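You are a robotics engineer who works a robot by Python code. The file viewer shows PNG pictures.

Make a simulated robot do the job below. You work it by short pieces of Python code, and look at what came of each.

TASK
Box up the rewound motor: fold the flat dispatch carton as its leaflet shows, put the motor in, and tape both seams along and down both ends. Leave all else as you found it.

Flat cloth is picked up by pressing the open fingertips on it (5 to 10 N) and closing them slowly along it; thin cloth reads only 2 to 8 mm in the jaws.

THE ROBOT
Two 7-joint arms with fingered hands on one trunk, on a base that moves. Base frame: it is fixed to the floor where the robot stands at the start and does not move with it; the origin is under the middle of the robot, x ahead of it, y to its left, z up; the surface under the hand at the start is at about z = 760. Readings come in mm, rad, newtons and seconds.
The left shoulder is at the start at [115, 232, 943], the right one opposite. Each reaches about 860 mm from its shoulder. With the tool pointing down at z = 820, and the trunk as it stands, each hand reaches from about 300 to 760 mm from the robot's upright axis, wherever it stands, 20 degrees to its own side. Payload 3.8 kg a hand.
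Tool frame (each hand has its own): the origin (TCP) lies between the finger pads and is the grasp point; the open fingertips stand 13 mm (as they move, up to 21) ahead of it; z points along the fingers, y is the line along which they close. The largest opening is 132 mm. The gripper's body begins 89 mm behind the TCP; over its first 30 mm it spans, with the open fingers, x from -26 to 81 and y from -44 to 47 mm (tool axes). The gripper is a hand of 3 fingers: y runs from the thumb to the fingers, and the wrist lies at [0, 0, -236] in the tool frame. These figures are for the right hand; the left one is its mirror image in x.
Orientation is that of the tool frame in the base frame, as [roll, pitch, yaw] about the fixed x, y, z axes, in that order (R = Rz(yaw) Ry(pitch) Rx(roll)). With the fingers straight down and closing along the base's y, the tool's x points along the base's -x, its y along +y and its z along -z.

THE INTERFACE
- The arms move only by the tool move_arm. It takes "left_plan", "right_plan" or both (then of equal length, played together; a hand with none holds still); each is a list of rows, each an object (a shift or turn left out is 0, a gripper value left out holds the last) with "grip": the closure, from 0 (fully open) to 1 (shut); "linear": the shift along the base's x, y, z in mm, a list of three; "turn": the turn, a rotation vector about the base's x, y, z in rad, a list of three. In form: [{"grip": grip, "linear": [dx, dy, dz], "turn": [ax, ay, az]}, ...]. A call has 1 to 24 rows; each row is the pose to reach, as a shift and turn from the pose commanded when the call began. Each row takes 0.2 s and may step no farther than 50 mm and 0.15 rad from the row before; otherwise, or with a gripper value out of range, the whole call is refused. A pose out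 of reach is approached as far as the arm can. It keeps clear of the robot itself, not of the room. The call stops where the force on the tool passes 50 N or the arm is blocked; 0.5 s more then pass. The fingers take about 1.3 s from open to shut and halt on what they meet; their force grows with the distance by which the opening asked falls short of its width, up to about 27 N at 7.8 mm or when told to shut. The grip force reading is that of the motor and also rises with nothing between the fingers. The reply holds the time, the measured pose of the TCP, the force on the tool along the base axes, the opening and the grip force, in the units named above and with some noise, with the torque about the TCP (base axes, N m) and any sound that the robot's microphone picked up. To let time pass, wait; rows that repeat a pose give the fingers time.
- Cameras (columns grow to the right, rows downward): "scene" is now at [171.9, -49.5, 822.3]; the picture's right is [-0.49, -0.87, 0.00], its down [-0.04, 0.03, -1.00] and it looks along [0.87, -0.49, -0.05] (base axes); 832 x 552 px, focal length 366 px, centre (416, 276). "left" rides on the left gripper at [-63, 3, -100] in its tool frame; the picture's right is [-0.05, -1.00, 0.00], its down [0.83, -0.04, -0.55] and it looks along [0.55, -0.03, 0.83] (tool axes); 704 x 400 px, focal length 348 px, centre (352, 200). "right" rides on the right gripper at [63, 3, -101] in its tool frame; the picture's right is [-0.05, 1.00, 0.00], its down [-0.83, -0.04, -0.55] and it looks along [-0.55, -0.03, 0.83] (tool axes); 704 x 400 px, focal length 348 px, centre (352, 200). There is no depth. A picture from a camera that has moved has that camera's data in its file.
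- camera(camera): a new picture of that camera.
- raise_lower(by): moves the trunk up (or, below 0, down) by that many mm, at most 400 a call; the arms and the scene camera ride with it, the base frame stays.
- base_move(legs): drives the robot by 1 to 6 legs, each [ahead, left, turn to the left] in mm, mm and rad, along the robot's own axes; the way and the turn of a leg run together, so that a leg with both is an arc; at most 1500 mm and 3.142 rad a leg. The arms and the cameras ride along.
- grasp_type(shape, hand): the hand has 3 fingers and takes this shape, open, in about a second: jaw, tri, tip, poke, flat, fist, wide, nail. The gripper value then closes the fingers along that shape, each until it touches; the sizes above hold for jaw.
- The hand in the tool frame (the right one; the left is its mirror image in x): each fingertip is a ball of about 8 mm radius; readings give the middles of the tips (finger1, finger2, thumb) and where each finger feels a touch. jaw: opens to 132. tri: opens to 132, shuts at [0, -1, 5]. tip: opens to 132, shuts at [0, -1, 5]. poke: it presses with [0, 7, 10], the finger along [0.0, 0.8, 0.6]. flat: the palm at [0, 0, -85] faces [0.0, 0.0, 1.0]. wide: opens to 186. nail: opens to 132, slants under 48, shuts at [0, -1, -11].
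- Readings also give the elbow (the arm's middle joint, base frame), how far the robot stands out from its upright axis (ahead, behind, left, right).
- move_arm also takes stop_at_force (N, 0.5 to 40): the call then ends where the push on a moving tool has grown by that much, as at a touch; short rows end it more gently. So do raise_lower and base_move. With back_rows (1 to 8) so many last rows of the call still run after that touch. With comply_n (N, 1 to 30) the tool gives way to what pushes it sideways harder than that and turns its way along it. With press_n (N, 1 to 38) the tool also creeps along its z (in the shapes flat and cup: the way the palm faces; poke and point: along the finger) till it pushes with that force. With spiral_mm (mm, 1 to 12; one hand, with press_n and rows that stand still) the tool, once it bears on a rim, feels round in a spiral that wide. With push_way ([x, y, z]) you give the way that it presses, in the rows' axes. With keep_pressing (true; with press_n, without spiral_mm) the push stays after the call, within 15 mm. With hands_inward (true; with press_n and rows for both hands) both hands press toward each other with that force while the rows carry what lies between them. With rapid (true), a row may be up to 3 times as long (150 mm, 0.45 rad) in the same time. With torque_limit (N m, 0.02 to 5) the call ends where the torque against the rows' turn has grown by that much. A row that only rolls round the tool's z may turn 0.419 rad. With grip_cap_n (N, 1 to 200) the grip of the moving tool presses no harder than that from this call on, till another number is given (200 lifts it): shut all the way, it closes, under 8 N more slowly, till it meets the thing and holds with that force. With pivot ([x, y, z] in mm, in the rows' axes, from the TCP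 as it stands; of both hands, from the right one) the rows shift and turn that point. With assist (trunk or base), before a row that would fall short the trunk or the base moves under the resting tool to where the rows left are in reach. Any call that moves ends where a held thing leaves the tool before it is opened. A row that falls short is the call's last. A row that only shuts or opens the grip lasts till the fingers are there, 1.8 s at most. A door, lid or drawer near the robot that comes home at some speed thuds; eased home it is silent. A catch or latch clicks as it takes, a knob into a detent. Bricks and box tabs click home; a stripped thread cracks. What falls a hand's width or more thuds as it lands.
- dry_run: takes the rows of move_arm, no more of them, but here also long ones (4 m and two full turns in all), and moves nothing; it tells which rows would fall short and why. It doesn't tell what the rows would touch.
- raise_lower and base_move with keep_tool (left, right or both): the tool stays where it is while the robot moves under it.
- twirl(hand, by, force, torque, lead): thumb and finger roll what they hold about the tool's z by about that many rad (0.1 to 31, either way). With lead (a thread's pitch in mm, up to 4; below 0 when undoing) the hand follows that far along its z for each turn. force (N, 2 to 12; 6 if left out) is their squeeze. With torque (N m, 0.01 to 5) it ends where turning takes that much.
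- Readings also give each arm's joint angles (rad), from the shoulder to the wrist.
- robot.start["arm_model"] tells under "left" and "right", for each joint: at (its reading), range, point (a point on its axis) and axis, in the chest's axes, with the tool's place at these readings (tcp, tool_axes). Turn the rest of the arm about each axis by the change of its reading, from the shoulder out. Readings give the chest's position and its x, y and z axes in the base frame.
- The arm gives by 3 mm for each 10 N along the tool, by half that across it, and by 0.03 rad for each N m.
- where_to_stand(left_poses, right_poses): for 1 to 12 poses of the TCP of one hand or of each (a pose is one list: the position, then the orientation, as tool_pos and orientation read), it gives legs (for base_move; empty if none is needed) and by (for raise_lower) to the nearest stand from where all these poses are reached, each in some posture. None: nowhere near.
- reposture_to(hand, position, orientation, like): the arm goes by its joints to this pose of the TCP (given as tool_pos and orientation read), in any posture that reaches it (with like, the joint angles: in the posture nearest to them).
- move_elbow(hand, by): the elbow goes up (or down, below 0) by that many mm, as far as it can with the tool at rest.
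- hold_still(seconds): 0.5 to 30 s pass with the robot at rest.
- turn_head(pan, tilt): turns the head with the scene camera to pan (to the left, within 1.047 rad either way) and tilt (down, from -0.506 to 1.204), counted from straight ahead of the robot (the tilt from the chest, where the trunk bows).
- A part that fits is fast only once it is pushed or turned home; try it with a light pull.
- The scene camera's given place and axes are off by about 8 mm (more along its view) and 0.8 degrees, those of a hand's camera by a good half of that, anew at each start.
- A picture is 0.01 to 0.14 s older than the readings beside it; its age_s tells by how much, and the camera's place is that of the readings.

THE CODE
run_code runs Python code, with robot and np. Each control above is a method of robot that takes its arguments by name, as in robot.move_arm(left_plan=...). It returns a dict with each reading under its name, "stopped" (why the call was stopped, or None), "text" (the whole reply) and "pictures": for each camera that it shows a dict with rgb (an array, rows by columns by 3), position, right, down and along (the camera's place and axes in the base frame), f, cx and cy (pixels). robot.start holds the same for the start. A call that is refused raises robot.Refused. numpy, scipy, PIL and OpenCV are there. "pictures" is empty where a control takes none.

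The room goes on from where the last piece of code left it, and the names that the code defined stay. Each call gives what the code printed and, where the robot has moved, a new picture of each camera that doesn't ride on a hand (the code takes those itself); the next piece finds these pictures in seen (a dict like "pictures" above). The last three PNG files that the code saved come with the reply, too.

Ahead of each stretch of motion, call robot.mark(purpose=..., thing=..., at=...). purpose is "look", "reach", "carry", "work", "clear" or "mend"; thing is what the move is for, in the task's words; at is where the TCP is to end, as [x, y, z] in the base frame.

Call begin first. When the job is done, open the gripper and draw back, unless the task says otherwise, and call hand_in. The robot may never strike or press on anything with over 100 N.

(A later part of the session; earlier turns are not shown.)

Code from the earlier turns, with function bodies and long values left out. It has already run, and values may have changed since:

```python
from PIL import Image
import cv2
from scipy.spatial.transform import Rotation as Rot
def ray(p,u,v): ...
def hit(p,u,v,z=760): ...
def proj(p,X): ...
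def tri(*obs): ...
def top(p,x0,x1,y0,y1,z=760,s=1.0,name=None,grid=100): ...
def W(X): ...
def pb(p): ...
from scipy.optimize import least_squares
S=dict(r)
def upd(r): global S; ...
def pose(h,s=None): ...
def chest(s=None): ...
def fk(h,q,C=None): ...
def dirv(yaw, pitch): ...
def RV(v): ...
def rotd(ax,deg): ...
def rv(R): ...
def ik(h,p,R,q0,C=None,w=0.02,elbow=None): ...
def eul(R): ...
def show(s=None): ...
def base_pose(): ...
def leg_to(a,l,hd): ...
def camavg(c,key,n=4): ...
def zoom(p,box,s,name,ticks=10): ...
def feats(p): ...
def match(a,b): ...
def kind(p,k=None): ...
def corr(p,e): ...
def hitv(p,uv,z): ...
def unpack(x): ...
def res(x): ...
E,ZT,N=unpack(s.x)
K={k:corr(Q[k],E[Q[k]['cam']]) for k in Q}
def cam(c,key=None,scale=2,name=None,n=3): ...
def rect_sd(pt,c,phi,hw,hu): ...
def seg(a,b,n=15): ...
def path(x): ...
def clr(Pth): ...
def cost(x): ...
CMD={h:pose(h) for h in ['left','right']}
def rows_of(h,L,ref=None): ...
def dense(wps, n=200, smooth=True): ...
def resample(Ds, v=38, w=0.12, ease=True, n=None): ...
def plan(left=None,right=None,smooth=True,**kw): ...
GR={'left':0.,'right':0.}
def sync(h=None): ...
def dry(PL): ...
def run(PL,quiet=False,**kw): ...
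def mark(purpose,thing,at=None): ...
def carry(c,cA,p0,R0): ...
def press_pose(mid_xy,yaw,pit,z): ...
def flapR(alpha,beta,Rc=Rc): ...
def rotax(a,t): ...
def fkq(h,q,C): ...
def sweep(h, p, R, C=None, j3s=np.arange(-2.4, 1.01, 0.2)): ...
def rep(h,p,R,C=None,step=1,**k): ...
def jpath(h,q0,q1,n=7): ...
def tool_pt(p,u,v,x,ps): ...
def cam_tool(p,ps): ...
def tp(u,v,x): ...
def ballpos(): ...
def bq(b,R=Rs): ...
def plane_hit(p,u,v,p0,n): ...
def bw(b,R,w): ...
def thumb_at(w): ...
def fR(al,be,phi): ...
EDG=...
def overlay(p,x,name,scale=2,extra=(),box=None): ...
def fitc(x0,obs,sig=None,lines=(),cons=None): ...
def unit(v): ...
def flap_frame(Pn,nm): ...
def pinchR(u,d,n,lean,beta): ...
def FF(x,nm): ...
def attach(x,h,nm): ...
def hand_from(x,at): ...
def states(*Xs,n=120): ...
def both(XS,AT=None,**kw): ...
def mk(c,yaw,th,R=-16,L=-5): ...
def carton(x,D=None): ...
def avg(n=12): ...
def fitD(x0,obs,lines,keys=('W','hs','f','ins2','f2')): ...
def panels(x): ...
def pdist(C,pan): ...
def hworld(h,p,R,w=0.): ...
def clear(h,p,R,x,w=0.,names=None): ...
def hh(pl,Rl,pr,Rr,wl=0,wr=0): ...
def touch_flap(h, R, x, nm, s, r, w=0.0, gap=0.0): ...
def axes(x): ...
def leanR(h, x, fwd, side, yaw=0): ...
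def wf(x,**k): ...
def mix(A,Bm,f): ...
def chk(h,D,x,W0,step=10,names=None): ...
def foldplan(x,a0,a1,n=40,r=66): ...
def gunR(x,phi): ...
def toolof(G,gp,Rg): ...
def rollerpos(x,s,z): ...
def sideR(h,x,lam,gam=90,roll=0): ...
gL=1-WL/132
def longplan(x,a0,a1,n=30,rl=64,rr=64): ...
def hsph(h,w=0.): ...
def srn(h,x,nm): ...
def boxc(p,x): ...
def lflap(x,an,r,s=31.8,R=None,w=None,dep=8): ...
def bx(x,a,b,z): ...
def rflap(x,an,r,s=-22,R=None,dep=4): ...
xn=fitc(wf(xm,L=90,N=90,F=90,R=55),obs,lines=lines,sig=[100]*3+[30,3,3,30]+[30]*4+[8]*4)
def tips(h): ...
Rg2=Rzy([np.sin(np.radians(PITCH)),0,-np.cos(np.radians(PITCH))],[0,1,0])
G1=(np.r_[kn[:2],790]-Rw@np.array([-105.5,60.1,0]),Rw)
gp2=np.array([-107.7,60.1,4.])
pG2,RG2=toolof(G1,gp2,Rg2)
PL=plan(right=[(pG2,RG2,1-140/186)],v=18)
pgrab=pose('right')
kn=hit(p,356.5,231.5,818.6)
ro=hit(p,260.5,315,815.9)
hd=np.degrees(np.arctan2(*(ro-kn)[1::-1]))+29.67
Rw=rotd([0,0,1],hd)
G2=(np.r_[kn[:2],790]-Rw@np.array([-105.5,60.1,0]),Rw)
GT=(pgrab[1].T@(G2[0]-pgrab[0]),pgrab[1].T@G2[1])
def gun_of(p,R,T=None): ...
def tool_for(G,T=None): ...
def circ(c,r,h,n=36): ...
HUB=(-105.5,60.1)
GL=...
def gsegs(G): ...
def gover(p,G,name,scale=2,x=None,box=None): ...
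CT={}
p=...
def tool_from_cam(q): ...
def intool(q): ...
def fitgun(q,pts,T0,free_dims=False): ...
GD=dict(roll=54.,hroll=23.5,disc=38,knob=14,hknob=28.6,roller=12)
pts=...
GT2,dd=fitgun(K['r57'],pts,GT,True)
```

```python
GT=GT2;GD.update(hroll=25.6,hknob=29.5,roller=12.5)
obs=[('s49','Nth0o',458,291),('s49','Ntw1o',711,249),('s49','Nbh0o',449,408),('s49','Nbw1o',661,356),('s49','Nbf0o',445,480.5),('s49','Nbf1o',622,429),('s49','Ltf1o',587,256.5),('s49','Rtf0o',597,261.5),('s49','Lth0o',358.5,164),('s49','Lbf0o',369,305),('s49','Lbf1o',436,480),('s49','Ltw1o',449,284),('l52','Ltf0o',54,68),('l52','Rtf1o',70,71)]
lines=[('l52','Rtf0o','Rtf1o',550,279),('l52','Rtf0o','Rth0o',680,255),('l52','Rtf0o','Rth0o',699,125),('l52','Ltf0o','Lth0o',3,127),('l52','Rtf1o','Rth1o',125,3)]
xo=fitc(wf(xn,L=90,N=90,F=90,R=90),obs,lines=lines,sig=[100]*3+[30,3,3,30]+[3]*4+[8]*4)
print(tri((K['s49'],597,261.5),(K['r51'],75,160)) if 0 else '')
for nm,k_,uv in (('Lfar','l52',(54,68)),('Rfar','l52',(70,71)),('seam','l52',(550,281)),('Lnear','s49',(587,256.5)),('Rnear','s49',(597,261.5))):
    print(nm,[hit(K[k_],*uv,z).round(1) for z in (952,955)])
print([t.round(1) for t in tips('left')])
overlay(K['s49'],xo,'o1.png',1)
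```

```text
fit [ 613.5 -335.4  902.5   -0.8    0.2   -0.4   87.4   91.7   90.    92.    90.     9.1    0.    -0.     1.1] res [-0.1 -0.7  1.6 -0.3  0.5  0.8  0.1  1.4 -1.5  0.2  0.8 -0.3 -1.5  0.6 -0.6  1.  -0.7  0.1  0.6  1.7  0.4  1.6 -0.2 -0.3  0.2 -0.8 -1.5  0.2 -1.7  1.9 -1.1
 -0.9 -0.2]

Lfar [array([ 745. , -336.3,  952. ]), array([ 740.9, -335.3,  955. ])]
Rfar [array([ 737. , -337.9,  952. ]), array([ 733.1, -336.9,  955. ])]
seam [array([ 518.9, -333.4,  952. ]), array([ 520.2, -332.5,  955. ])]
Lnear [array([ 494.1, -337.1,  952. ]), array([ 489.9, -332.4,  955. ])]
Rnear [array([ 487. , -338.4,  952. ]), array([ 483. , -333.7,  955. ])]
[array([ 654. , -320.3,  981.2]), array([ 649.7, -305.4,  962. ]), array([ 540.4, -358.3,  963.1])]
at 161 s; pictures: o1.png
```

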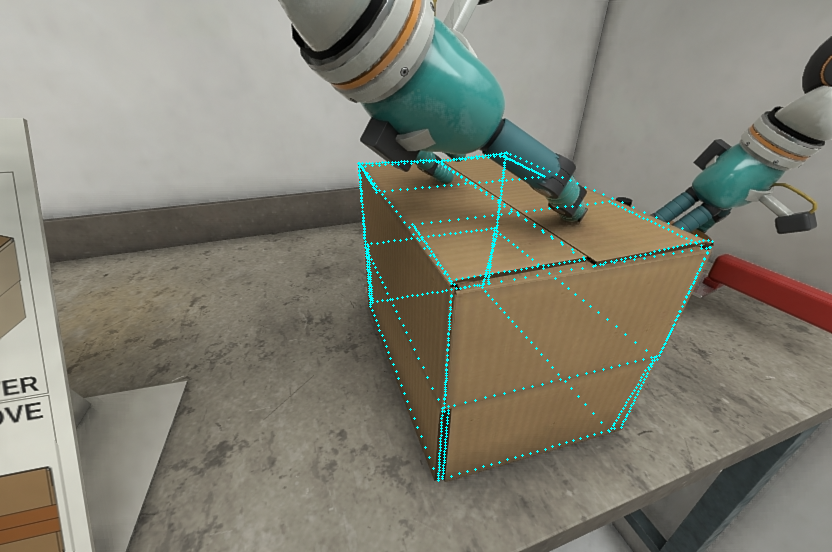

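```python
XC=np.array([613.7,-335.2,901.7,-0.8,0,0,88,90,90,90,90,9,0,0,1.]);ZT=955.0
def gpose(x,s,z,phi,vv=0): return bx(x,s,vv,z),gunR(x,phi)
GP=np.vstack([np.vstack(GL),[[-287,22,-13],[-287,44,-13],[-225,22,0],[-225,44,0],[-181,70,-28],[-181,15,-28],[-50,15,-28],[-50,40,-28]]])
def gclear(G,x):
    P=GP@G[1].T+G[0];u,v,k=axes(x);d=P-x[:3];q=np.c_[np.abs(d@u)-131.5,np.abs(d@v)-92,P[:,2]-ZT]
    return round(float(np.linalg.norm(np.maximum(q,0),axis=1).min()),1),round(P[:,2].min()-760),round(P[:,1].min()+820)
def gleft(G):
    P=GP@G[1].T+G[0];C,r=hworld('left',*pose('left'),132*(1-GR['left']));return round(float((np.linalg.norm(P[:,None]-C[None],axis=2)-r[None]).min()),1)
PHI0=22
pS,RS=tool_for(gpose(XC,153,898,PHI0));pA,_=tool_for(gpose(XC,160,985,PHI0))
pr0,Rr0=CMD['right']
WR=[(pr0,Rr0),(np.array([655,-618,930.]),mix(Rr0,RS,.22)),(np.array([700,-520,1065.]),mix(Rr0,RS,.62)),(pA+[-8,-30,18],mix(Rr0,RS,.95)),(pA+[0,0,-25],RS),(pS,RS)]
DR=dense(WR)
print([(i,gclear(gun_of(*DR[i][:2]),XC)) for i in range(0,200,12)],gleft(gun_of(pS,RS)))
chk('right',DR,XC,100)
PB=resample({'right':DR},v=36,w=0.12)
r=dry(PB);print(pS);rep('right',pS,RS,step=2,j3s=np.arange(-2,0.9,0.2))
q=np.array(S['right_joint angles'])
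for i in range(0,200,22):
    q,e=ik('right',DR[i][0],DR[i][1],q);print(i,q.round(2),round(e,1),fk('right',q,chest())[2][3].round(0))
```

```text
[(0, (147.3, 42, 125)), (12, (144.3, 64, 127)), (24, (138.2, 80, 122)), (36, (131.3, 95, 121)), (48, (122.8, 108, 124)), (60, (111.5, 123, 134)), (72, (105.4, 137, 150)), (84, (103.7, 151, 171)), (96, (101.4, 164, 195)), (108, (95.6, 175, 222)), (120, (76.2, 187, 255)), (132, (46.4, 201, 296)), (144, (22.8, 214, 340)), (156, (35.5, 224, 385)), (168, (39.4, 227, 425)), (180, (17.8, 191, 453)), (192, (14.2, 151, 454))] 70.1
right {}
DRY 21 rows: every row is in reach
right fingertips at the last pose, as now bent (base frame): [[661.0, -609.0, 1052.0], [665.0, -620.0, 1031.0], [563.0, -574.0, 998.0]]
[ 782.252 -343.237 1021.234]
   q [ 1.6   0.91 -2.    0.69] el [ 458. -525. 1200.] | B1 [-2.79 -1.3  -0.72] ok | B2 [0.35 1.3  2.42] ok
   q [ 1.47  0.94 -1.6   0.7 ] el [ 450. -538. 1177.] | B1 [-3.14 -1.28 -0.6 ] -- | B2 [0.   1.28 2.54] ok
   q [ 1.34  0.92 -1.2   0.69] el [ 444. -542. 1150.] | B1 [ 2.79 -1.3  -0.47] ok | B2 [-0.35  1.3   2.67] ok
   q [ 1.23  0.86 -0.8   0.69] el [ 442. -538. 1123.] | B1 [ 2.43 -1.36 -0.36] ok | B2 [-0.71  1.36  2.78] ok
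   q [ 1.16  0.75 -0.4   0.68] el [ 443. -523. 1097.] | B1 [ 2.06 -1.47 -0.27] ok | B2 [-1.08  1.47  2.87] ok
   q [ 1.13  0.62 -0.    0.68] el [ 448. -499. 1078.] | B1 [ 1.67 -1.61 -0.23] ok | B2 [-1.47  1.61  2.91] ok
   q [1.16 0.49 0.4  0.68] el [ 457. -469. 1070.] | B1 [ 1.27 -1.75 -0.25] ok | B2 [-1.88  1.75  2.9 ] ok
   q [1.23 0.37 0.8  0.69] el [ 468. -438. 1076.] | B1 [ 0.84 -1.89 -0.32] ok | B2 [-2.3   1.89  2.82] ok
0 [ 0.52  1.35 -0.55  1.51  1.37 -0.96 -1.51] 0.0 [ 264. -675. 1114.]
22 [ 0.65  1.36 -0.51  1.39  1.58 -1.21 -1.47] 0.0 [ 283. -671. 1132.]
44 [ 0.81  1.33 -0.5   1.23  1.7  -1.44 -1.37] 0.0 [ 310. -661. 1143.]
66 [ 0.98  1.27 -0.5   1.05  1.77 -1.64 -1.22] 0.0 [ 344. -643. 1153.]
88 [ 1.14  1.18 -0.51  0.88  1.83 -1.77 -1.03] 0.0 [ 378. -620. 1164.]
110 [ 1.25  1.1  -0.51  0.74  1.9  -1.83 -0.83] 0.0 [ 405. -595. 1173.]
132 [ 1.36  0.98 -0.5   0.58  1.94 -1.82 -0.61] 0.0 [ 435. -560. 1183.]
154 [ 1.43  0.86 -0.47  0.49  2.   -1.73 -0.4 ] 0.0 [ 457. -526. 1186.]
176 [ 1.3   0.8  -0.42  0.65  2.06 -1.54 -0.19] 0.0 [ 455. -522. 1144.]
198 [ 1.17  0.76 -0.41  0.68  2.07 -1.47 -0.27] 0.0 [ 444. -523. 1100.]
at 161 s; pictures: scene
```

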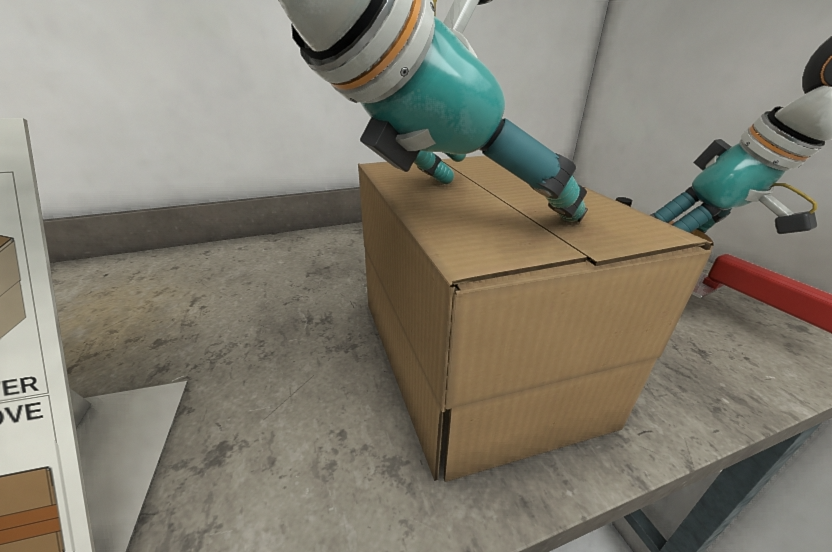

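```python
zoom(K['s3'],(770,0,832,130),7,'g1.png',10)
for uv in [(789,104),(831,101),(793,108),(831,106)]:
    o,d=ray(K['s3'],*uv);print(uv,[(o+d*(l-o[1])/d[1]).round(0) for l in (-820,-780,-720)])
W_=np.array([fk('right',ik('right',DR[i][0],DR[i][1],np.array([1,1.2,-.5,1,1.7,-1.5,-1.]))[0],chest())[2][5] for i in range(0,200,20)]);print(W_.round(0))
```

```text
(789, 104) [array([ 691., -820., 1185.]), array([ 667., -780., 1180.]), array([ 631., -720., 1173.])]
(831, 101) [array([ 634., -820., 1182.]), array([ 613., -780., 1177.]), array([ 581., -720., 1170.])]
(793, 108) [array([ 683., -820., 1178.]), array([ 659., -780., 1173.]), array([ 624., -720., 1166.])]
(831, 106) [array([ 632., -820., 1175.]), array([ 611., -780., 1170.]), array([ 579., -720., 1163.])]
[[ 555. -644. 1052.]
 [ 579. -664. 1109.]
 [ 603. -682. 1155.]
 [ 627. -692. 1192.]
 [ 652. -692. 1219.]
 [ 675. -683. 1236.]
 [ 697. -667. 1242.]
 [ 726. -633. 1243.]
 [ 744. -594. 1231.]
 [ 747. -559. 1173.]]
at 161 s; pictures: g1.png
```

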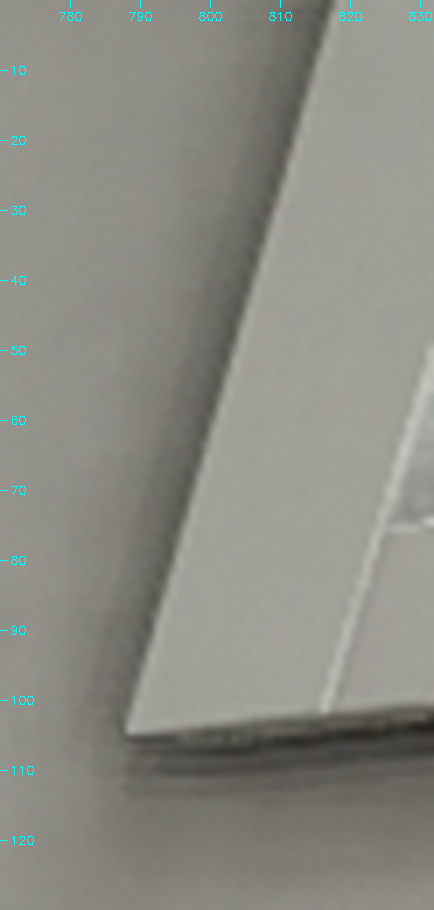

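```python
gL2=1-93/132
n=len(PB['right']);PB['left']=[(CMD['left'][0],CMD['left'][1],gL2 if i>=2 else gL) for i in range(n)]
mark('carry','tape gun',pS)
r=run(PB)
cam('scene','s50',1,'s50.png');cam('left','l53',2,False);cam('right','r58',2,False)
GN=gun_of(*tool_from_cam(K['r58']));print(boxc(GN[0],XC))
gover(K['l53'],GN,'o1.png',2,XC);gover(K['r58'],GN,'o2.png',2,XC)
```

```text
t 165.8 stopped: None
left p [ 595.3 -332.   970.2] z [ 0.34 -0.72 -0.6 ] y [0.92 0.38 0.07] F [ 2.1  0.8 17.8] T [-0.   -0.22 -0.09] w 90.1 gf 0.3
   q [ 1.44  0.45 -1.28  1.76 -2.32  0.76 -0.98] elbow [ 486.  132. 1120.]
right p [ 783.  -343.2 1021. ] z [ 0.18  0.91 -0.37] y [ 0.92 -0.03  0.38] F [ 1.9  0.2 -2.8] T [ 0.03 -0.11 -0.06] w 100.4 gf 27.0
   q [ 1.16  0.76 -0.41  0.7   2.07 -1.46 -0.27] elbow [ 442. -526. 1096.]
  >> left_touch: [-, [16.1, 59.5, 12.4], [5.6, -54.1, 14.3]]
  >> right_touch: [[11.3, 52.3, 5.4], [-11.7, 52.8, 5.6], [-0.4, -52.0, 3.8]]
  >> left joints allow a turn about the tool's z of: [3.142, -3.491]
  >> right joints allow a turn about the tool's z of: [3.316, -2.793]
[154.6   0.2 898. ]
at 166 s; pictures: scene, s50.png, o1.png, o2.png
```

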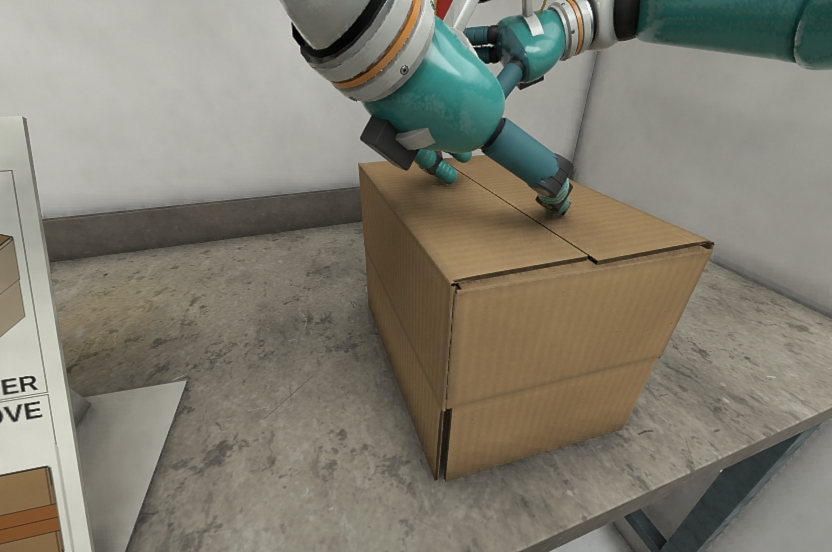

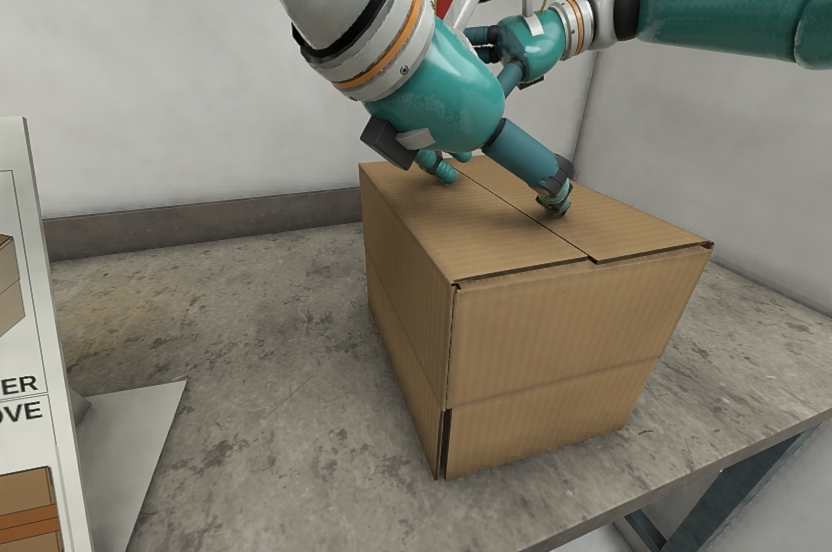

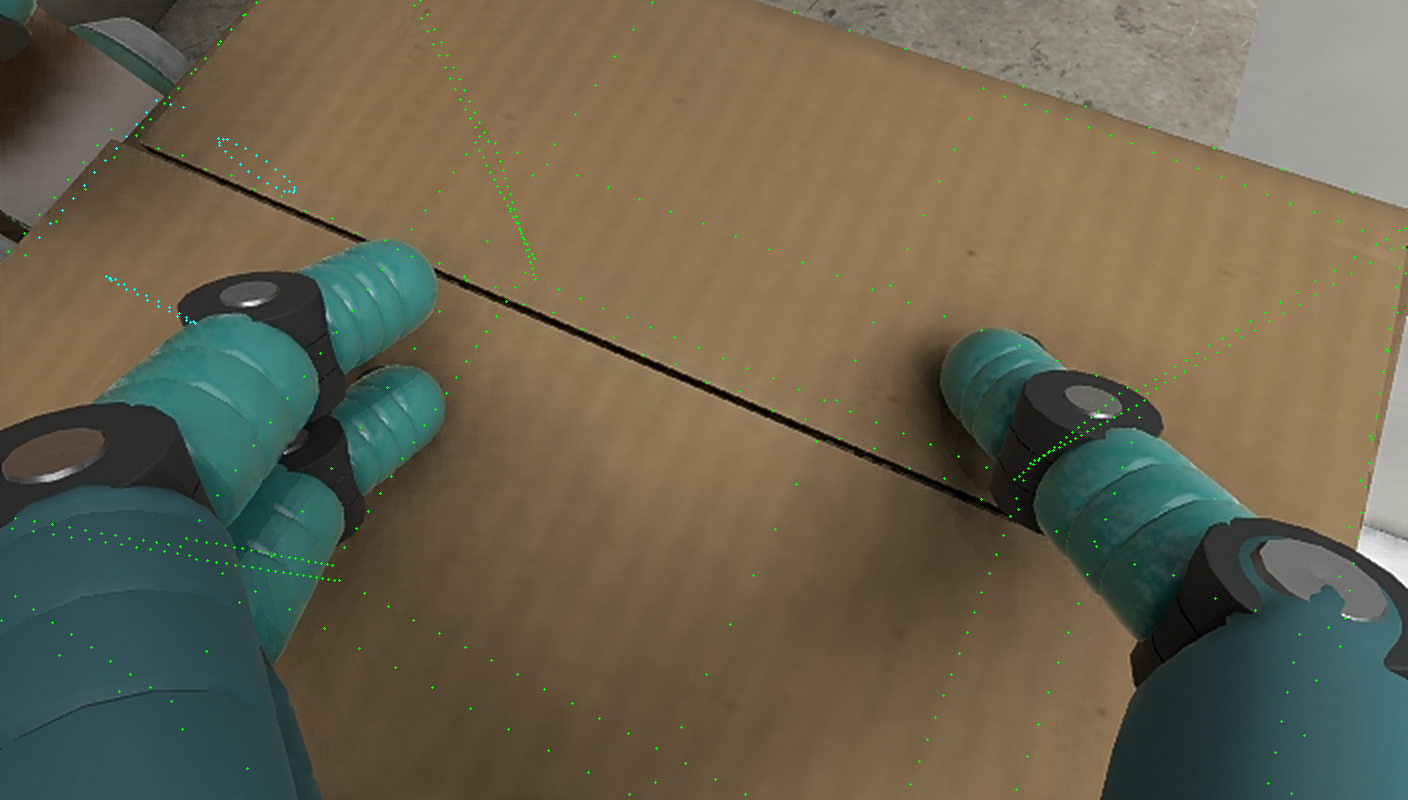

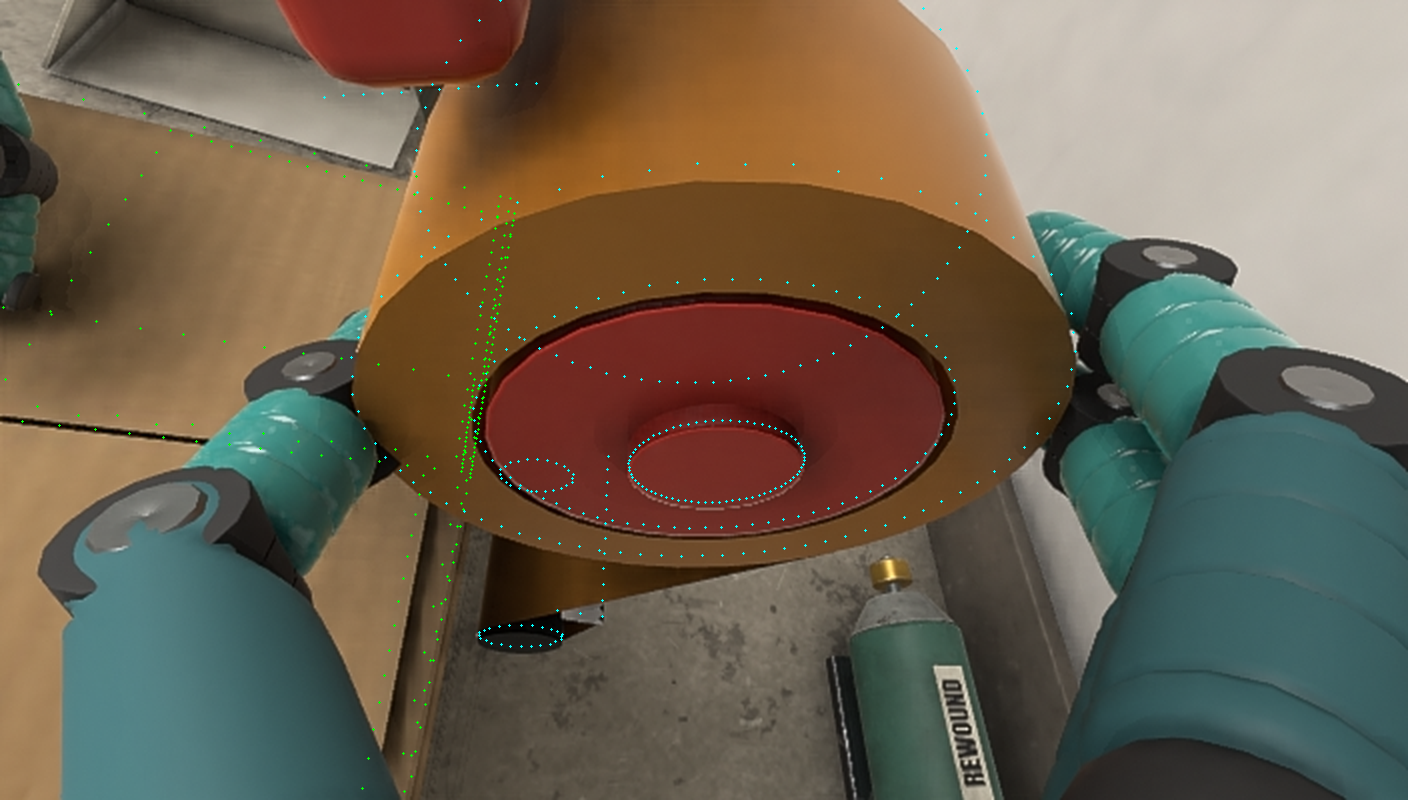

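```python
zoom(K['l53'],(0,0,130,150),6,'g1.png',10)
a=top(K['r5'],690,790,-700,-620,z=762,s=8,grid=20);a=np.clip(a.astype(float)*1.6,0,255).astype(np.uint8)
b=np.array(Image.fromarray(K['r54']['rgb']).crop((280,100,380,340)).resize((333,800),Image.LANCZOS))
Image.fromarray(np.hstack([a,b])).save('g2.png')
```

```text
at 166 s; pictures: g1.png, g2.png
```

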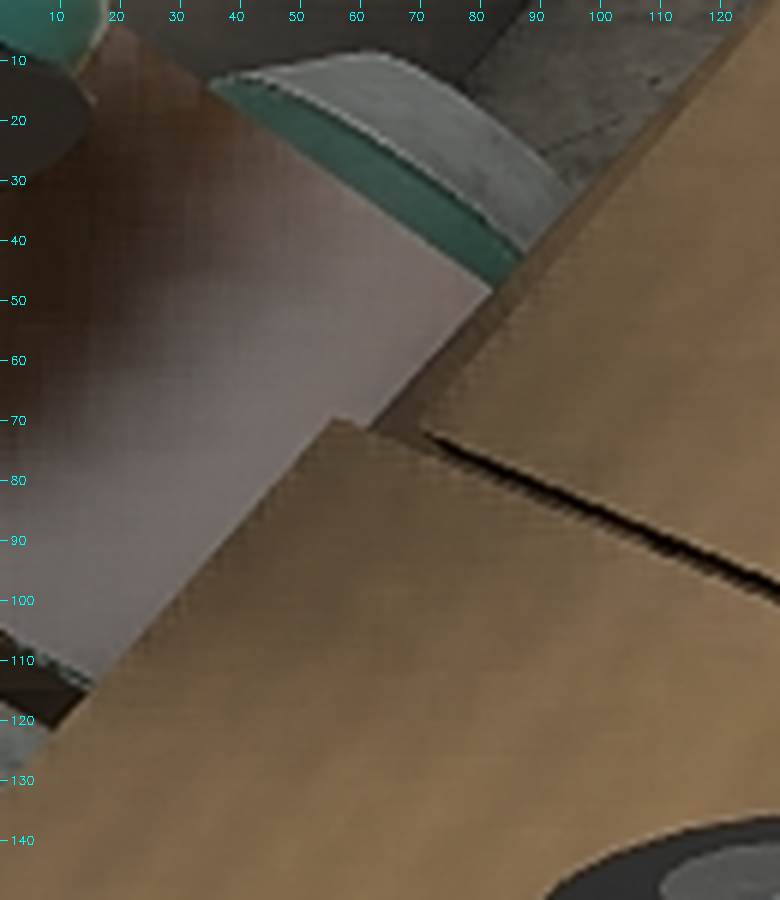

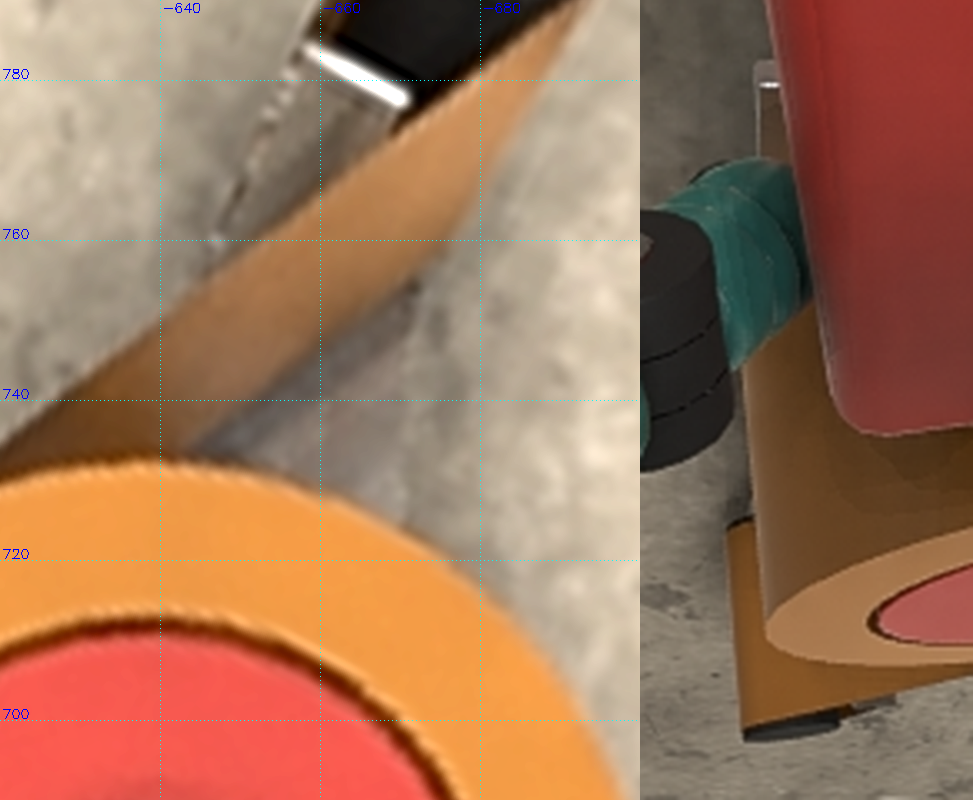

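```python
GL.append(np.array([[0,-6.4,-28],[-30,-2.3,-28],[-60,1.8,-28],[-90,6,-28],[-181,18.4,-28.]]));GP=np.vstack([GP,GL[-1]])
bp,hd=base_pose();print(bp,hd)
Lc=(CMD['left'][0].copy(),CMD['left'][1].copy());Lm=pose('left')
mark('reach','tape gun',pS+[38,0,0])
r=upd(robot.base_move(legs=[leg_to(bp[0]+38,bp[1],hd+0.02)],keep_tool='left'));sync('right');show();print(base_pose(),Lc[0],Lm[0])
cam('scene','s51',1,False);cam('left','l54',1,False);overlay(K['l54'],XC,'o1.png',1);overlay(K['s51'],XC,'o2.png',1)
```

```text
[ 147.275 -130.822] 0.007000000000000006
t 168.5 stopped: stopped in leg 1: the robot was blocked (the scanner: something stands in the base's way); the commanded pose is now the measured one
left p [ 597.7 -332.8  978.1] z [ 0.36 -0.72 -0.59] y [0.92 0.39 0.08] F [-0.5  0.7  5.3] T [0.   0.   0.09] w 90.7 gf 0.4
   q [ 1.44  0.44 -1.26  1.82 -2.38  0.81 -0.93] elbow [ 499.  138. 1117.]
right p [ 804.3 -335.5 1022.2] z [ 0.17  0.92 -0.36] y [ 0.93 -0.02  0.38] F [-0.8  0.4 -3. ] T [-0.05 -0.05 -0.01] w 100.0 gf 26.8
   q [ 1.16  0.76 -0.41  0.7   2.07 -1.46 -0.26] elbow [ 465. -518. 1097.]
  >> left_touch: [-, [16.4, 58.5, 14.1], [4.7, -59.1, 13.9]]
  >> right_touch: [[11.4, 53.1, 4.2], [-11.7, 52.7, 6.1], [0.7, -52.1, 4.8]]
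  >> stops so far: 1
  >> stopped in leg 1: the robot was blocked (the scanner: something stands in the base's way); the commanded pose is now the measured one
(array([ 167.086, -133.157]), 0.013000000000000012) [ 594.514 -329.964  963.664] [ 595.258 -332.01   970.2  ]
at 169 s; pictures: scene, o1.png, o2.png
```

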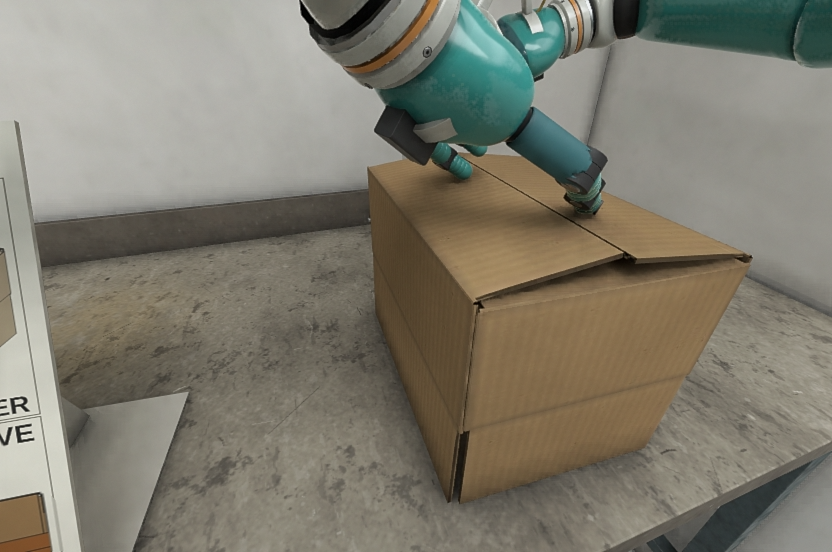

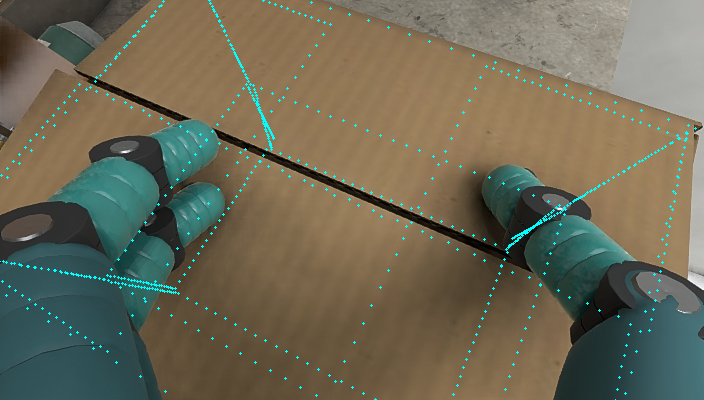

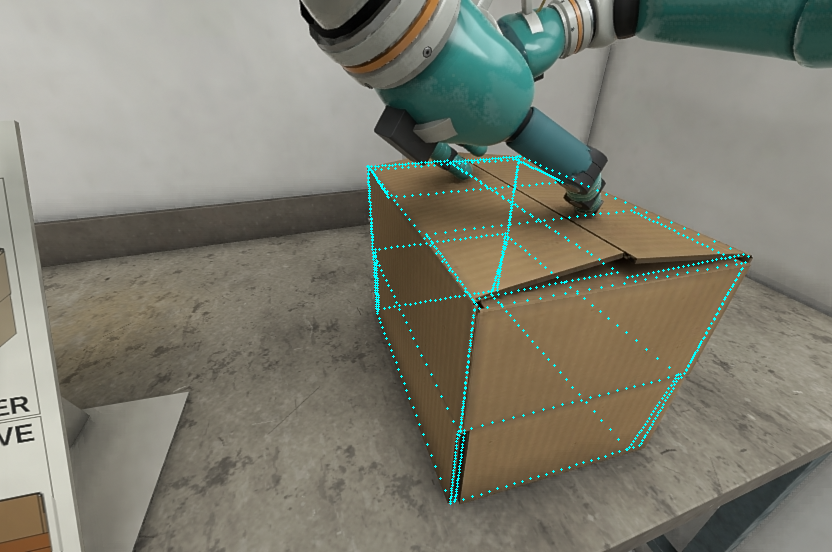

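```python
sync('left');sync('right')
XW=XC.copy();XW[3]=-3.0   # heading of the end walls' normal
def gposeW(s,z,phi,vv=0,yaw=None):
    xx=XC.copy();xx[3]=XW[3] if yaw is None else yaw
    return bx(XC,s,vv,z),gunR(xx,phi)
q0=np.array(S['right_joint angles'])
for phi in (9,11,13):
    for s,z in ((151,901),(143,901),(143,950),(135,965)):
        p,R=tool_for(gposeW(s,z,phi));q,e=ik('right',p,R,q0);print(phi,s,z,p.round(0),q.round(2),round(e,1))
pS,RS=tool_for(gposeW(152,901,11))
PL=plan(left=[(Lc[0]+[1,-1,0],Lc[1],gL2)],right=[(pS,RS)],v=8,w=0.06)
r=dry(PL)
```

```text
9 151 901 [ 807. -345. 1018.] [ 1.27  0.72 -0.46  0.46  2.05 -1.57 -0.15] 0.0
9 143 901 [ 799. -345. 1018.] [ 1.21  0.76 -0.45  0.6   2.07 -1.54 -0.09] 0.0
9 143 950 [ 799. -345. 1067.] [ 1.25  0.8  -0.45  0.66  2.08 -1.55  0.02] 0.0
9 135 965 [ 791. -345. 1082.] [ 1.23  0.84 -0.44  0.76  2.1  -1.53  0.08] 0.0
11 151 901 [ 803. -345. 1019.] [ 1.21  0.75 -0.45  0.59  2.07 -1.53 -0.12] 0.0
11 143 901 [ 795. -345. 1019.] [ 1.16  0.78 -0.44  0.7   2.08 -1.5  -0.08] 0.0
11 143 950 [ 795. -345. 1068.] [ 1.21  0.82 -0.43  0.75  2.09 -1.51  0.02] 0.0
11 135 965 [ 787. -345. 1083.] [ 1.19  0.86 -0.42  0.84  2.1  -1.5   0.08] 0.0
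13 151 901 [ 799. -345. 1020.] [ 1.16  0.78 -0.43  0.69  2.07 -1.49 -0.11] 0.0
13 143 901 [ 791. -345. 1020.] [ 1.12  0.8  -0.42  0.78  2.08 -1.46 -0.07] 0.0
13 143 950 [ 791. -345. 1069.] [ 1.17  0.84 -0.42  0.82  2.09 -1.48  0.02] 0.0
13 135 965 [ 783. -345. 1084.] [ 1.16  0.88 -0.41  0.9   2.11 -1.47  0.08] 0.0
DRY 5 rows: every row is in reach
left fingertips at the last pose, as now bent (base frame): [[493.0, -530.0, 970.0], [494.0, -515.0, 951.0], [386.0, -525.0, 954.0]]
right fingertips at the last pose, as now bent (base frame): [[683.0, -623.0, 1039.0], [683.0, -633.0, 1017.0], [579.0, -581.0, 1006.0]]
at 169 s; pictures: scene
```

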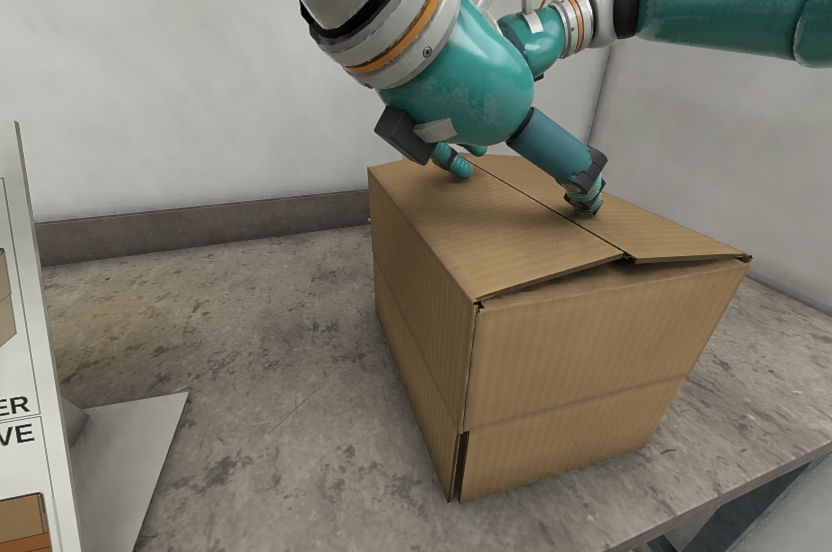

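```python
pS,RS=tool_for(gposeW(152,900,10))
PL=plan(left=[(Lc[0]+[1,-1,0],Lc[1],gL2)],right=[(pS,RS)],v=8,w=0.06)
for h in PL: PL[h].append(PL[h][-1])
mark('reach','tape gun',pS)
r=run(PL)
cam('scene','s52',1,False);cam('left','l55',2,False);cam('right','r59',2,False)
GN=gun_of(*tool_from_cam(K['r59']));print(boxc(GN[0],XC),S['text'][S['text'].find('right_mean'):][:60])
gover(K['r59'],GN,'o2.png',2,XC)
for nm,k_,uv in (('seam','r59',(0,0)),): pass
```

```text
t 170.1 stopped: None
left p [ 595.6 -332.2  970.8] z [ 0.34 -0.72 -0.6 ] y [0.92 0.38 0.07] F [ 2.4 -1.2 14.7] T [-0.06 -0.12  0.07] w 90.6 gf 0.7
   q [ 1.43  0.44 -1.27  1.81 -2.35  0.8  -0.95] elbow [ 501.  132. 1117.]
right p [ 805.8 -346.3 1018.2] z [ 0.14  0.91 -0.39] y [ 0.98 -0.07  0.18] F [-0.3 -0.6 -3.1] T [-0.05 -0.04  0.02] w 100.0 gf 26.7
   q [ 1.24  0.74 -0.45  0.52  2.05 -1.55 -0.14] elbow [ 478. -508. 1114.]
  >> left_touch: [-, [16.0, 60.2, 13.0], [4.8, -56.8, 14.4]]
  >> right_touch: [[11.9, 52.9, 5.3], [-11.4, 52.7, 6.8], [1.0, -51.5, 3.6]]
  >> left joints allow a turn about the tool's z of: [3.142, -3.316]
  >> right joints allow a turn about the tool's z of: [3.142, -2.793]
  >> stops so far: 1
[151.7  -0.9 898.5] 1
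at 170 s; pictures: scene, o2.png
```

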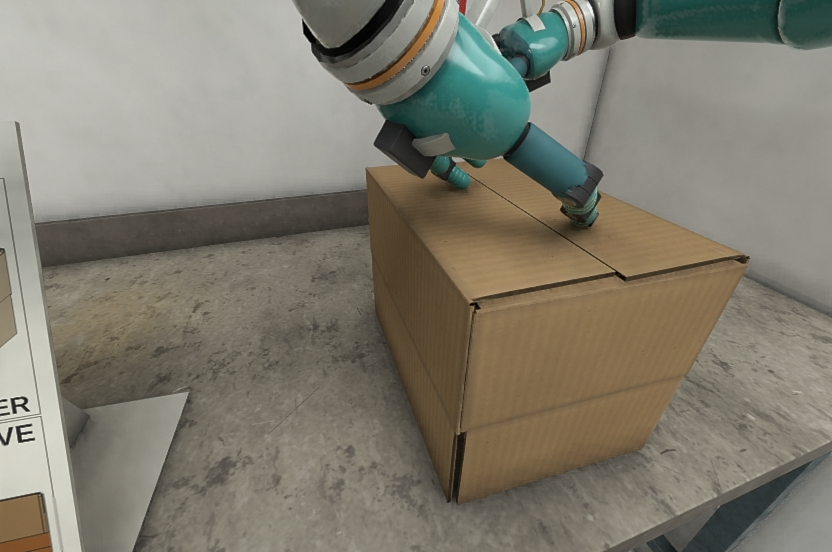

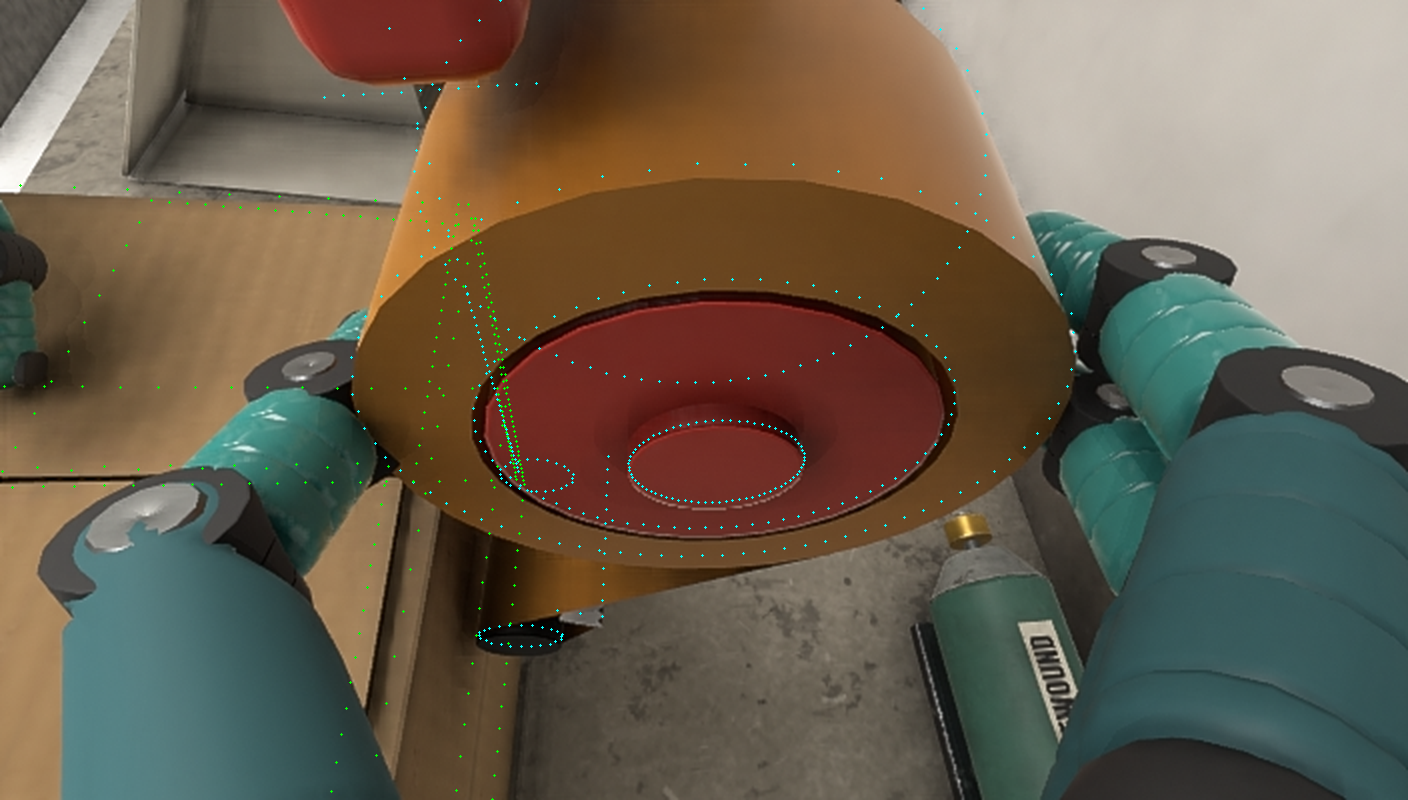

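```python
u,v,k=axes(XW)
r=run({'left':[(CMD['left'][0]-1.3*k,CMD['left'][1],gL2)]},quiet=True)
def press(PL,n,way,**kw): return run(PL,press_n=n,push_way=[float(a) for a in W(way)],**kw)
mark('work','tape',pS-7*u)
r=press({'right':[(CMD['right'][0],CMD['right'][1],1)]*6},4,-u)
cam('scene','s53',1,False);cam('right','r60',2,False)
GN=gun_of(*tool_from_cam(K['r60']));print(boxc(GN[0],XC));gover(K['r60'],GN,'o2.png',2,XC)
```

```text
t 172.0 stopped: None
left p [ 595.6 -332.2  970.7] z [ 0.34 -0.72 -0.6 ] y [0.92 0.37 0.07] F [ 1.2  0.6 17.6] T [-0.07 -0.09  0.06] w 90.6 gf 0.7
   q [ 1.43  0.44 -1.27  1.81 -2.36  0.8  -0.95] elbow [ 503.  136. 1116.]
right p [ 801.1 -346.8 1018.6] z [ 0.14  0.91 -0.39] y [ 0.98 -0.08  0.19] F [ 0.4 -0.3 -3.6] T [-0.03 -0.2   0.04] w 100.0 gf 26.7
   q [ 1.2   0.76 -0.44  0.61  2.06 -1.52 -0.1 ] elbow [ 470. -517. 1106.]
  >> left_mean force: [1.54, -0.29, 18.28]
  >> left_touch: [-, [16.1, 59.6, 13.1], [5.0, -56.8, 14.3]]
  >> right_mean force: [0.39, -0.03, -4.13]
  >> right_touch: [[12.0, 52.7, 5.3], [-11.6, 53.1, 5.6], [-0.4, -51.4, 4.2]]
  >> right joints allow a turn about the tool's z of: [3.142, -2.793]
  >> stops so far: 1
[147.6  -0.3 899.6]
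at 172 s; pictures: scene, o2.png
```

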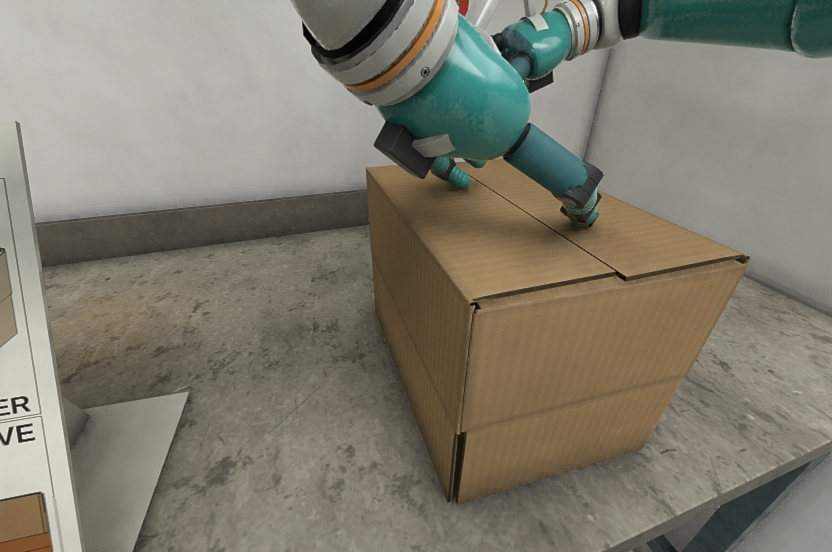

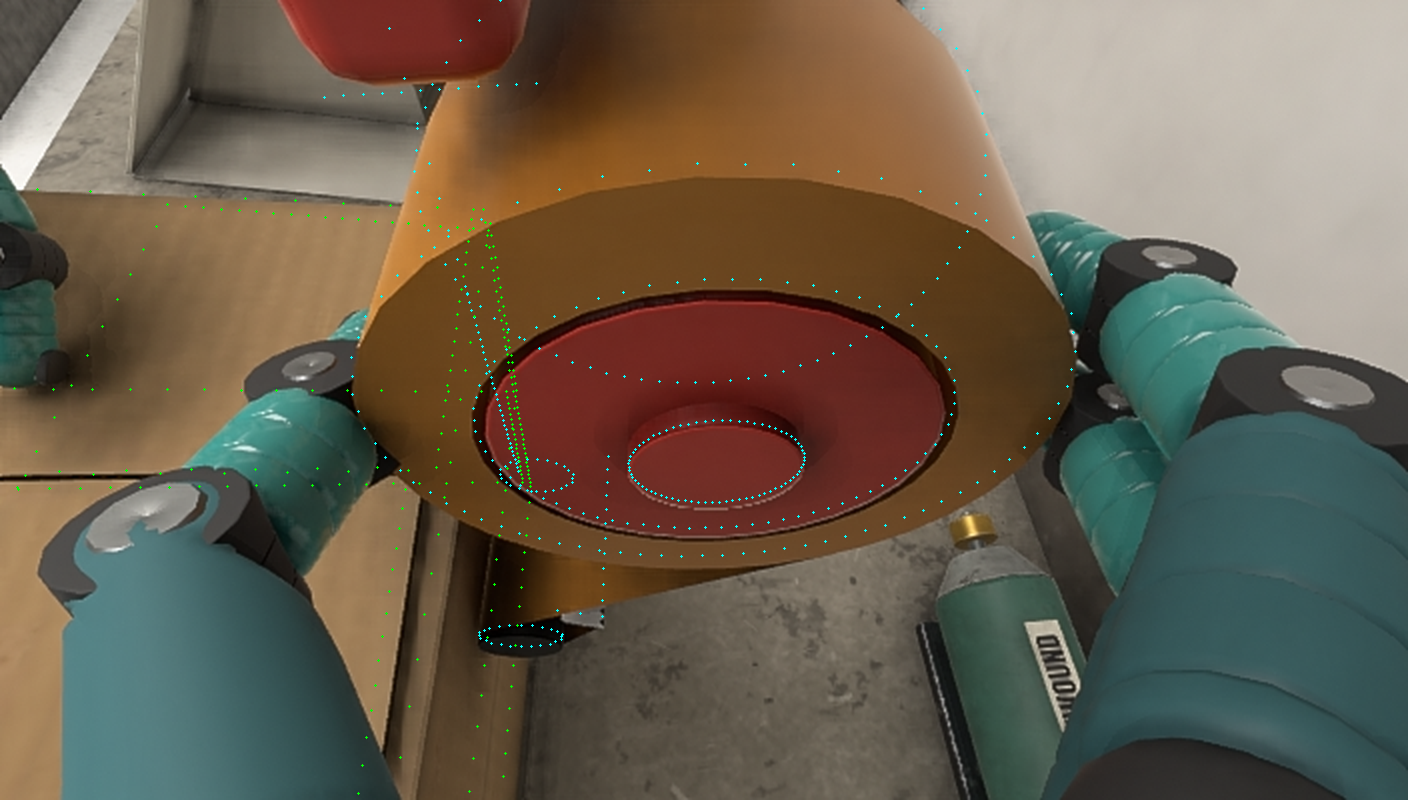

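```python
p0,R0=CMD['right']
r=run({'right':[(p0-2*u,R0,1)]+[(p0-4*u,R0,1)]*4})
cam('scene','s54',1,False);cam('right','r61',2,False)
GN=gun_of(*tool_from_cam(K['r61']));print(boxc(GN[0],XC),boxc(gun_of(*CMD['right'])[0],XC));zoom(K['r61'],(180,230,400,400),5,'o2.png',0)
```

```text
t 173.1 stopped: None
left p [ 595.7 -332.1  970.7] z [ 0.34 -0.72 -0.6 ] y [0.92 0.37 0.07] F [ 1.3 -0.3 18.6] T [-0.05 -0.06  0.04] w 90.5 gf 0.6
   q [ 1.43  0.44 -1.27  1.81 -2.36  0.8  -0.95] elbow [ 503.  137. 1117.]
right p [ 798.5 -346.6 1018. ] z [ 0.15  0.91 -0.39] y [ 0.98 -0.07  0.2 ] F [ 4.4  0.2 -4.4] T [-0.07 -0.6   0.06] w 100.0 gf 27.5
   q [ 1.17  0.77 -0.42  0.67  2.06 -1.5  -0.09] elbow [ 467. -524. 1100.]
  >> left_mean force: [0.89, -0.04, 18.31]
  >> left_touch: [-, [16.2, 60.0, 13.0], [4.7, -57.2, 14.4]]
  >> right_mean force: [4.72, -1.7, -3.8]
  >> right_touch: [[10.4, 53.0, 5.8], [-12.0, 54.0, 4.8], [0.5, -52.5, 4.2]]
  >> right joints allow a turn about the tool's z of: [3.142, -2.967]
  >> stops so far: 1
[146.   -0.3 899.9] [144.1  -1.5 900.9]
at 173 s; pictures: scene, o2.png
```

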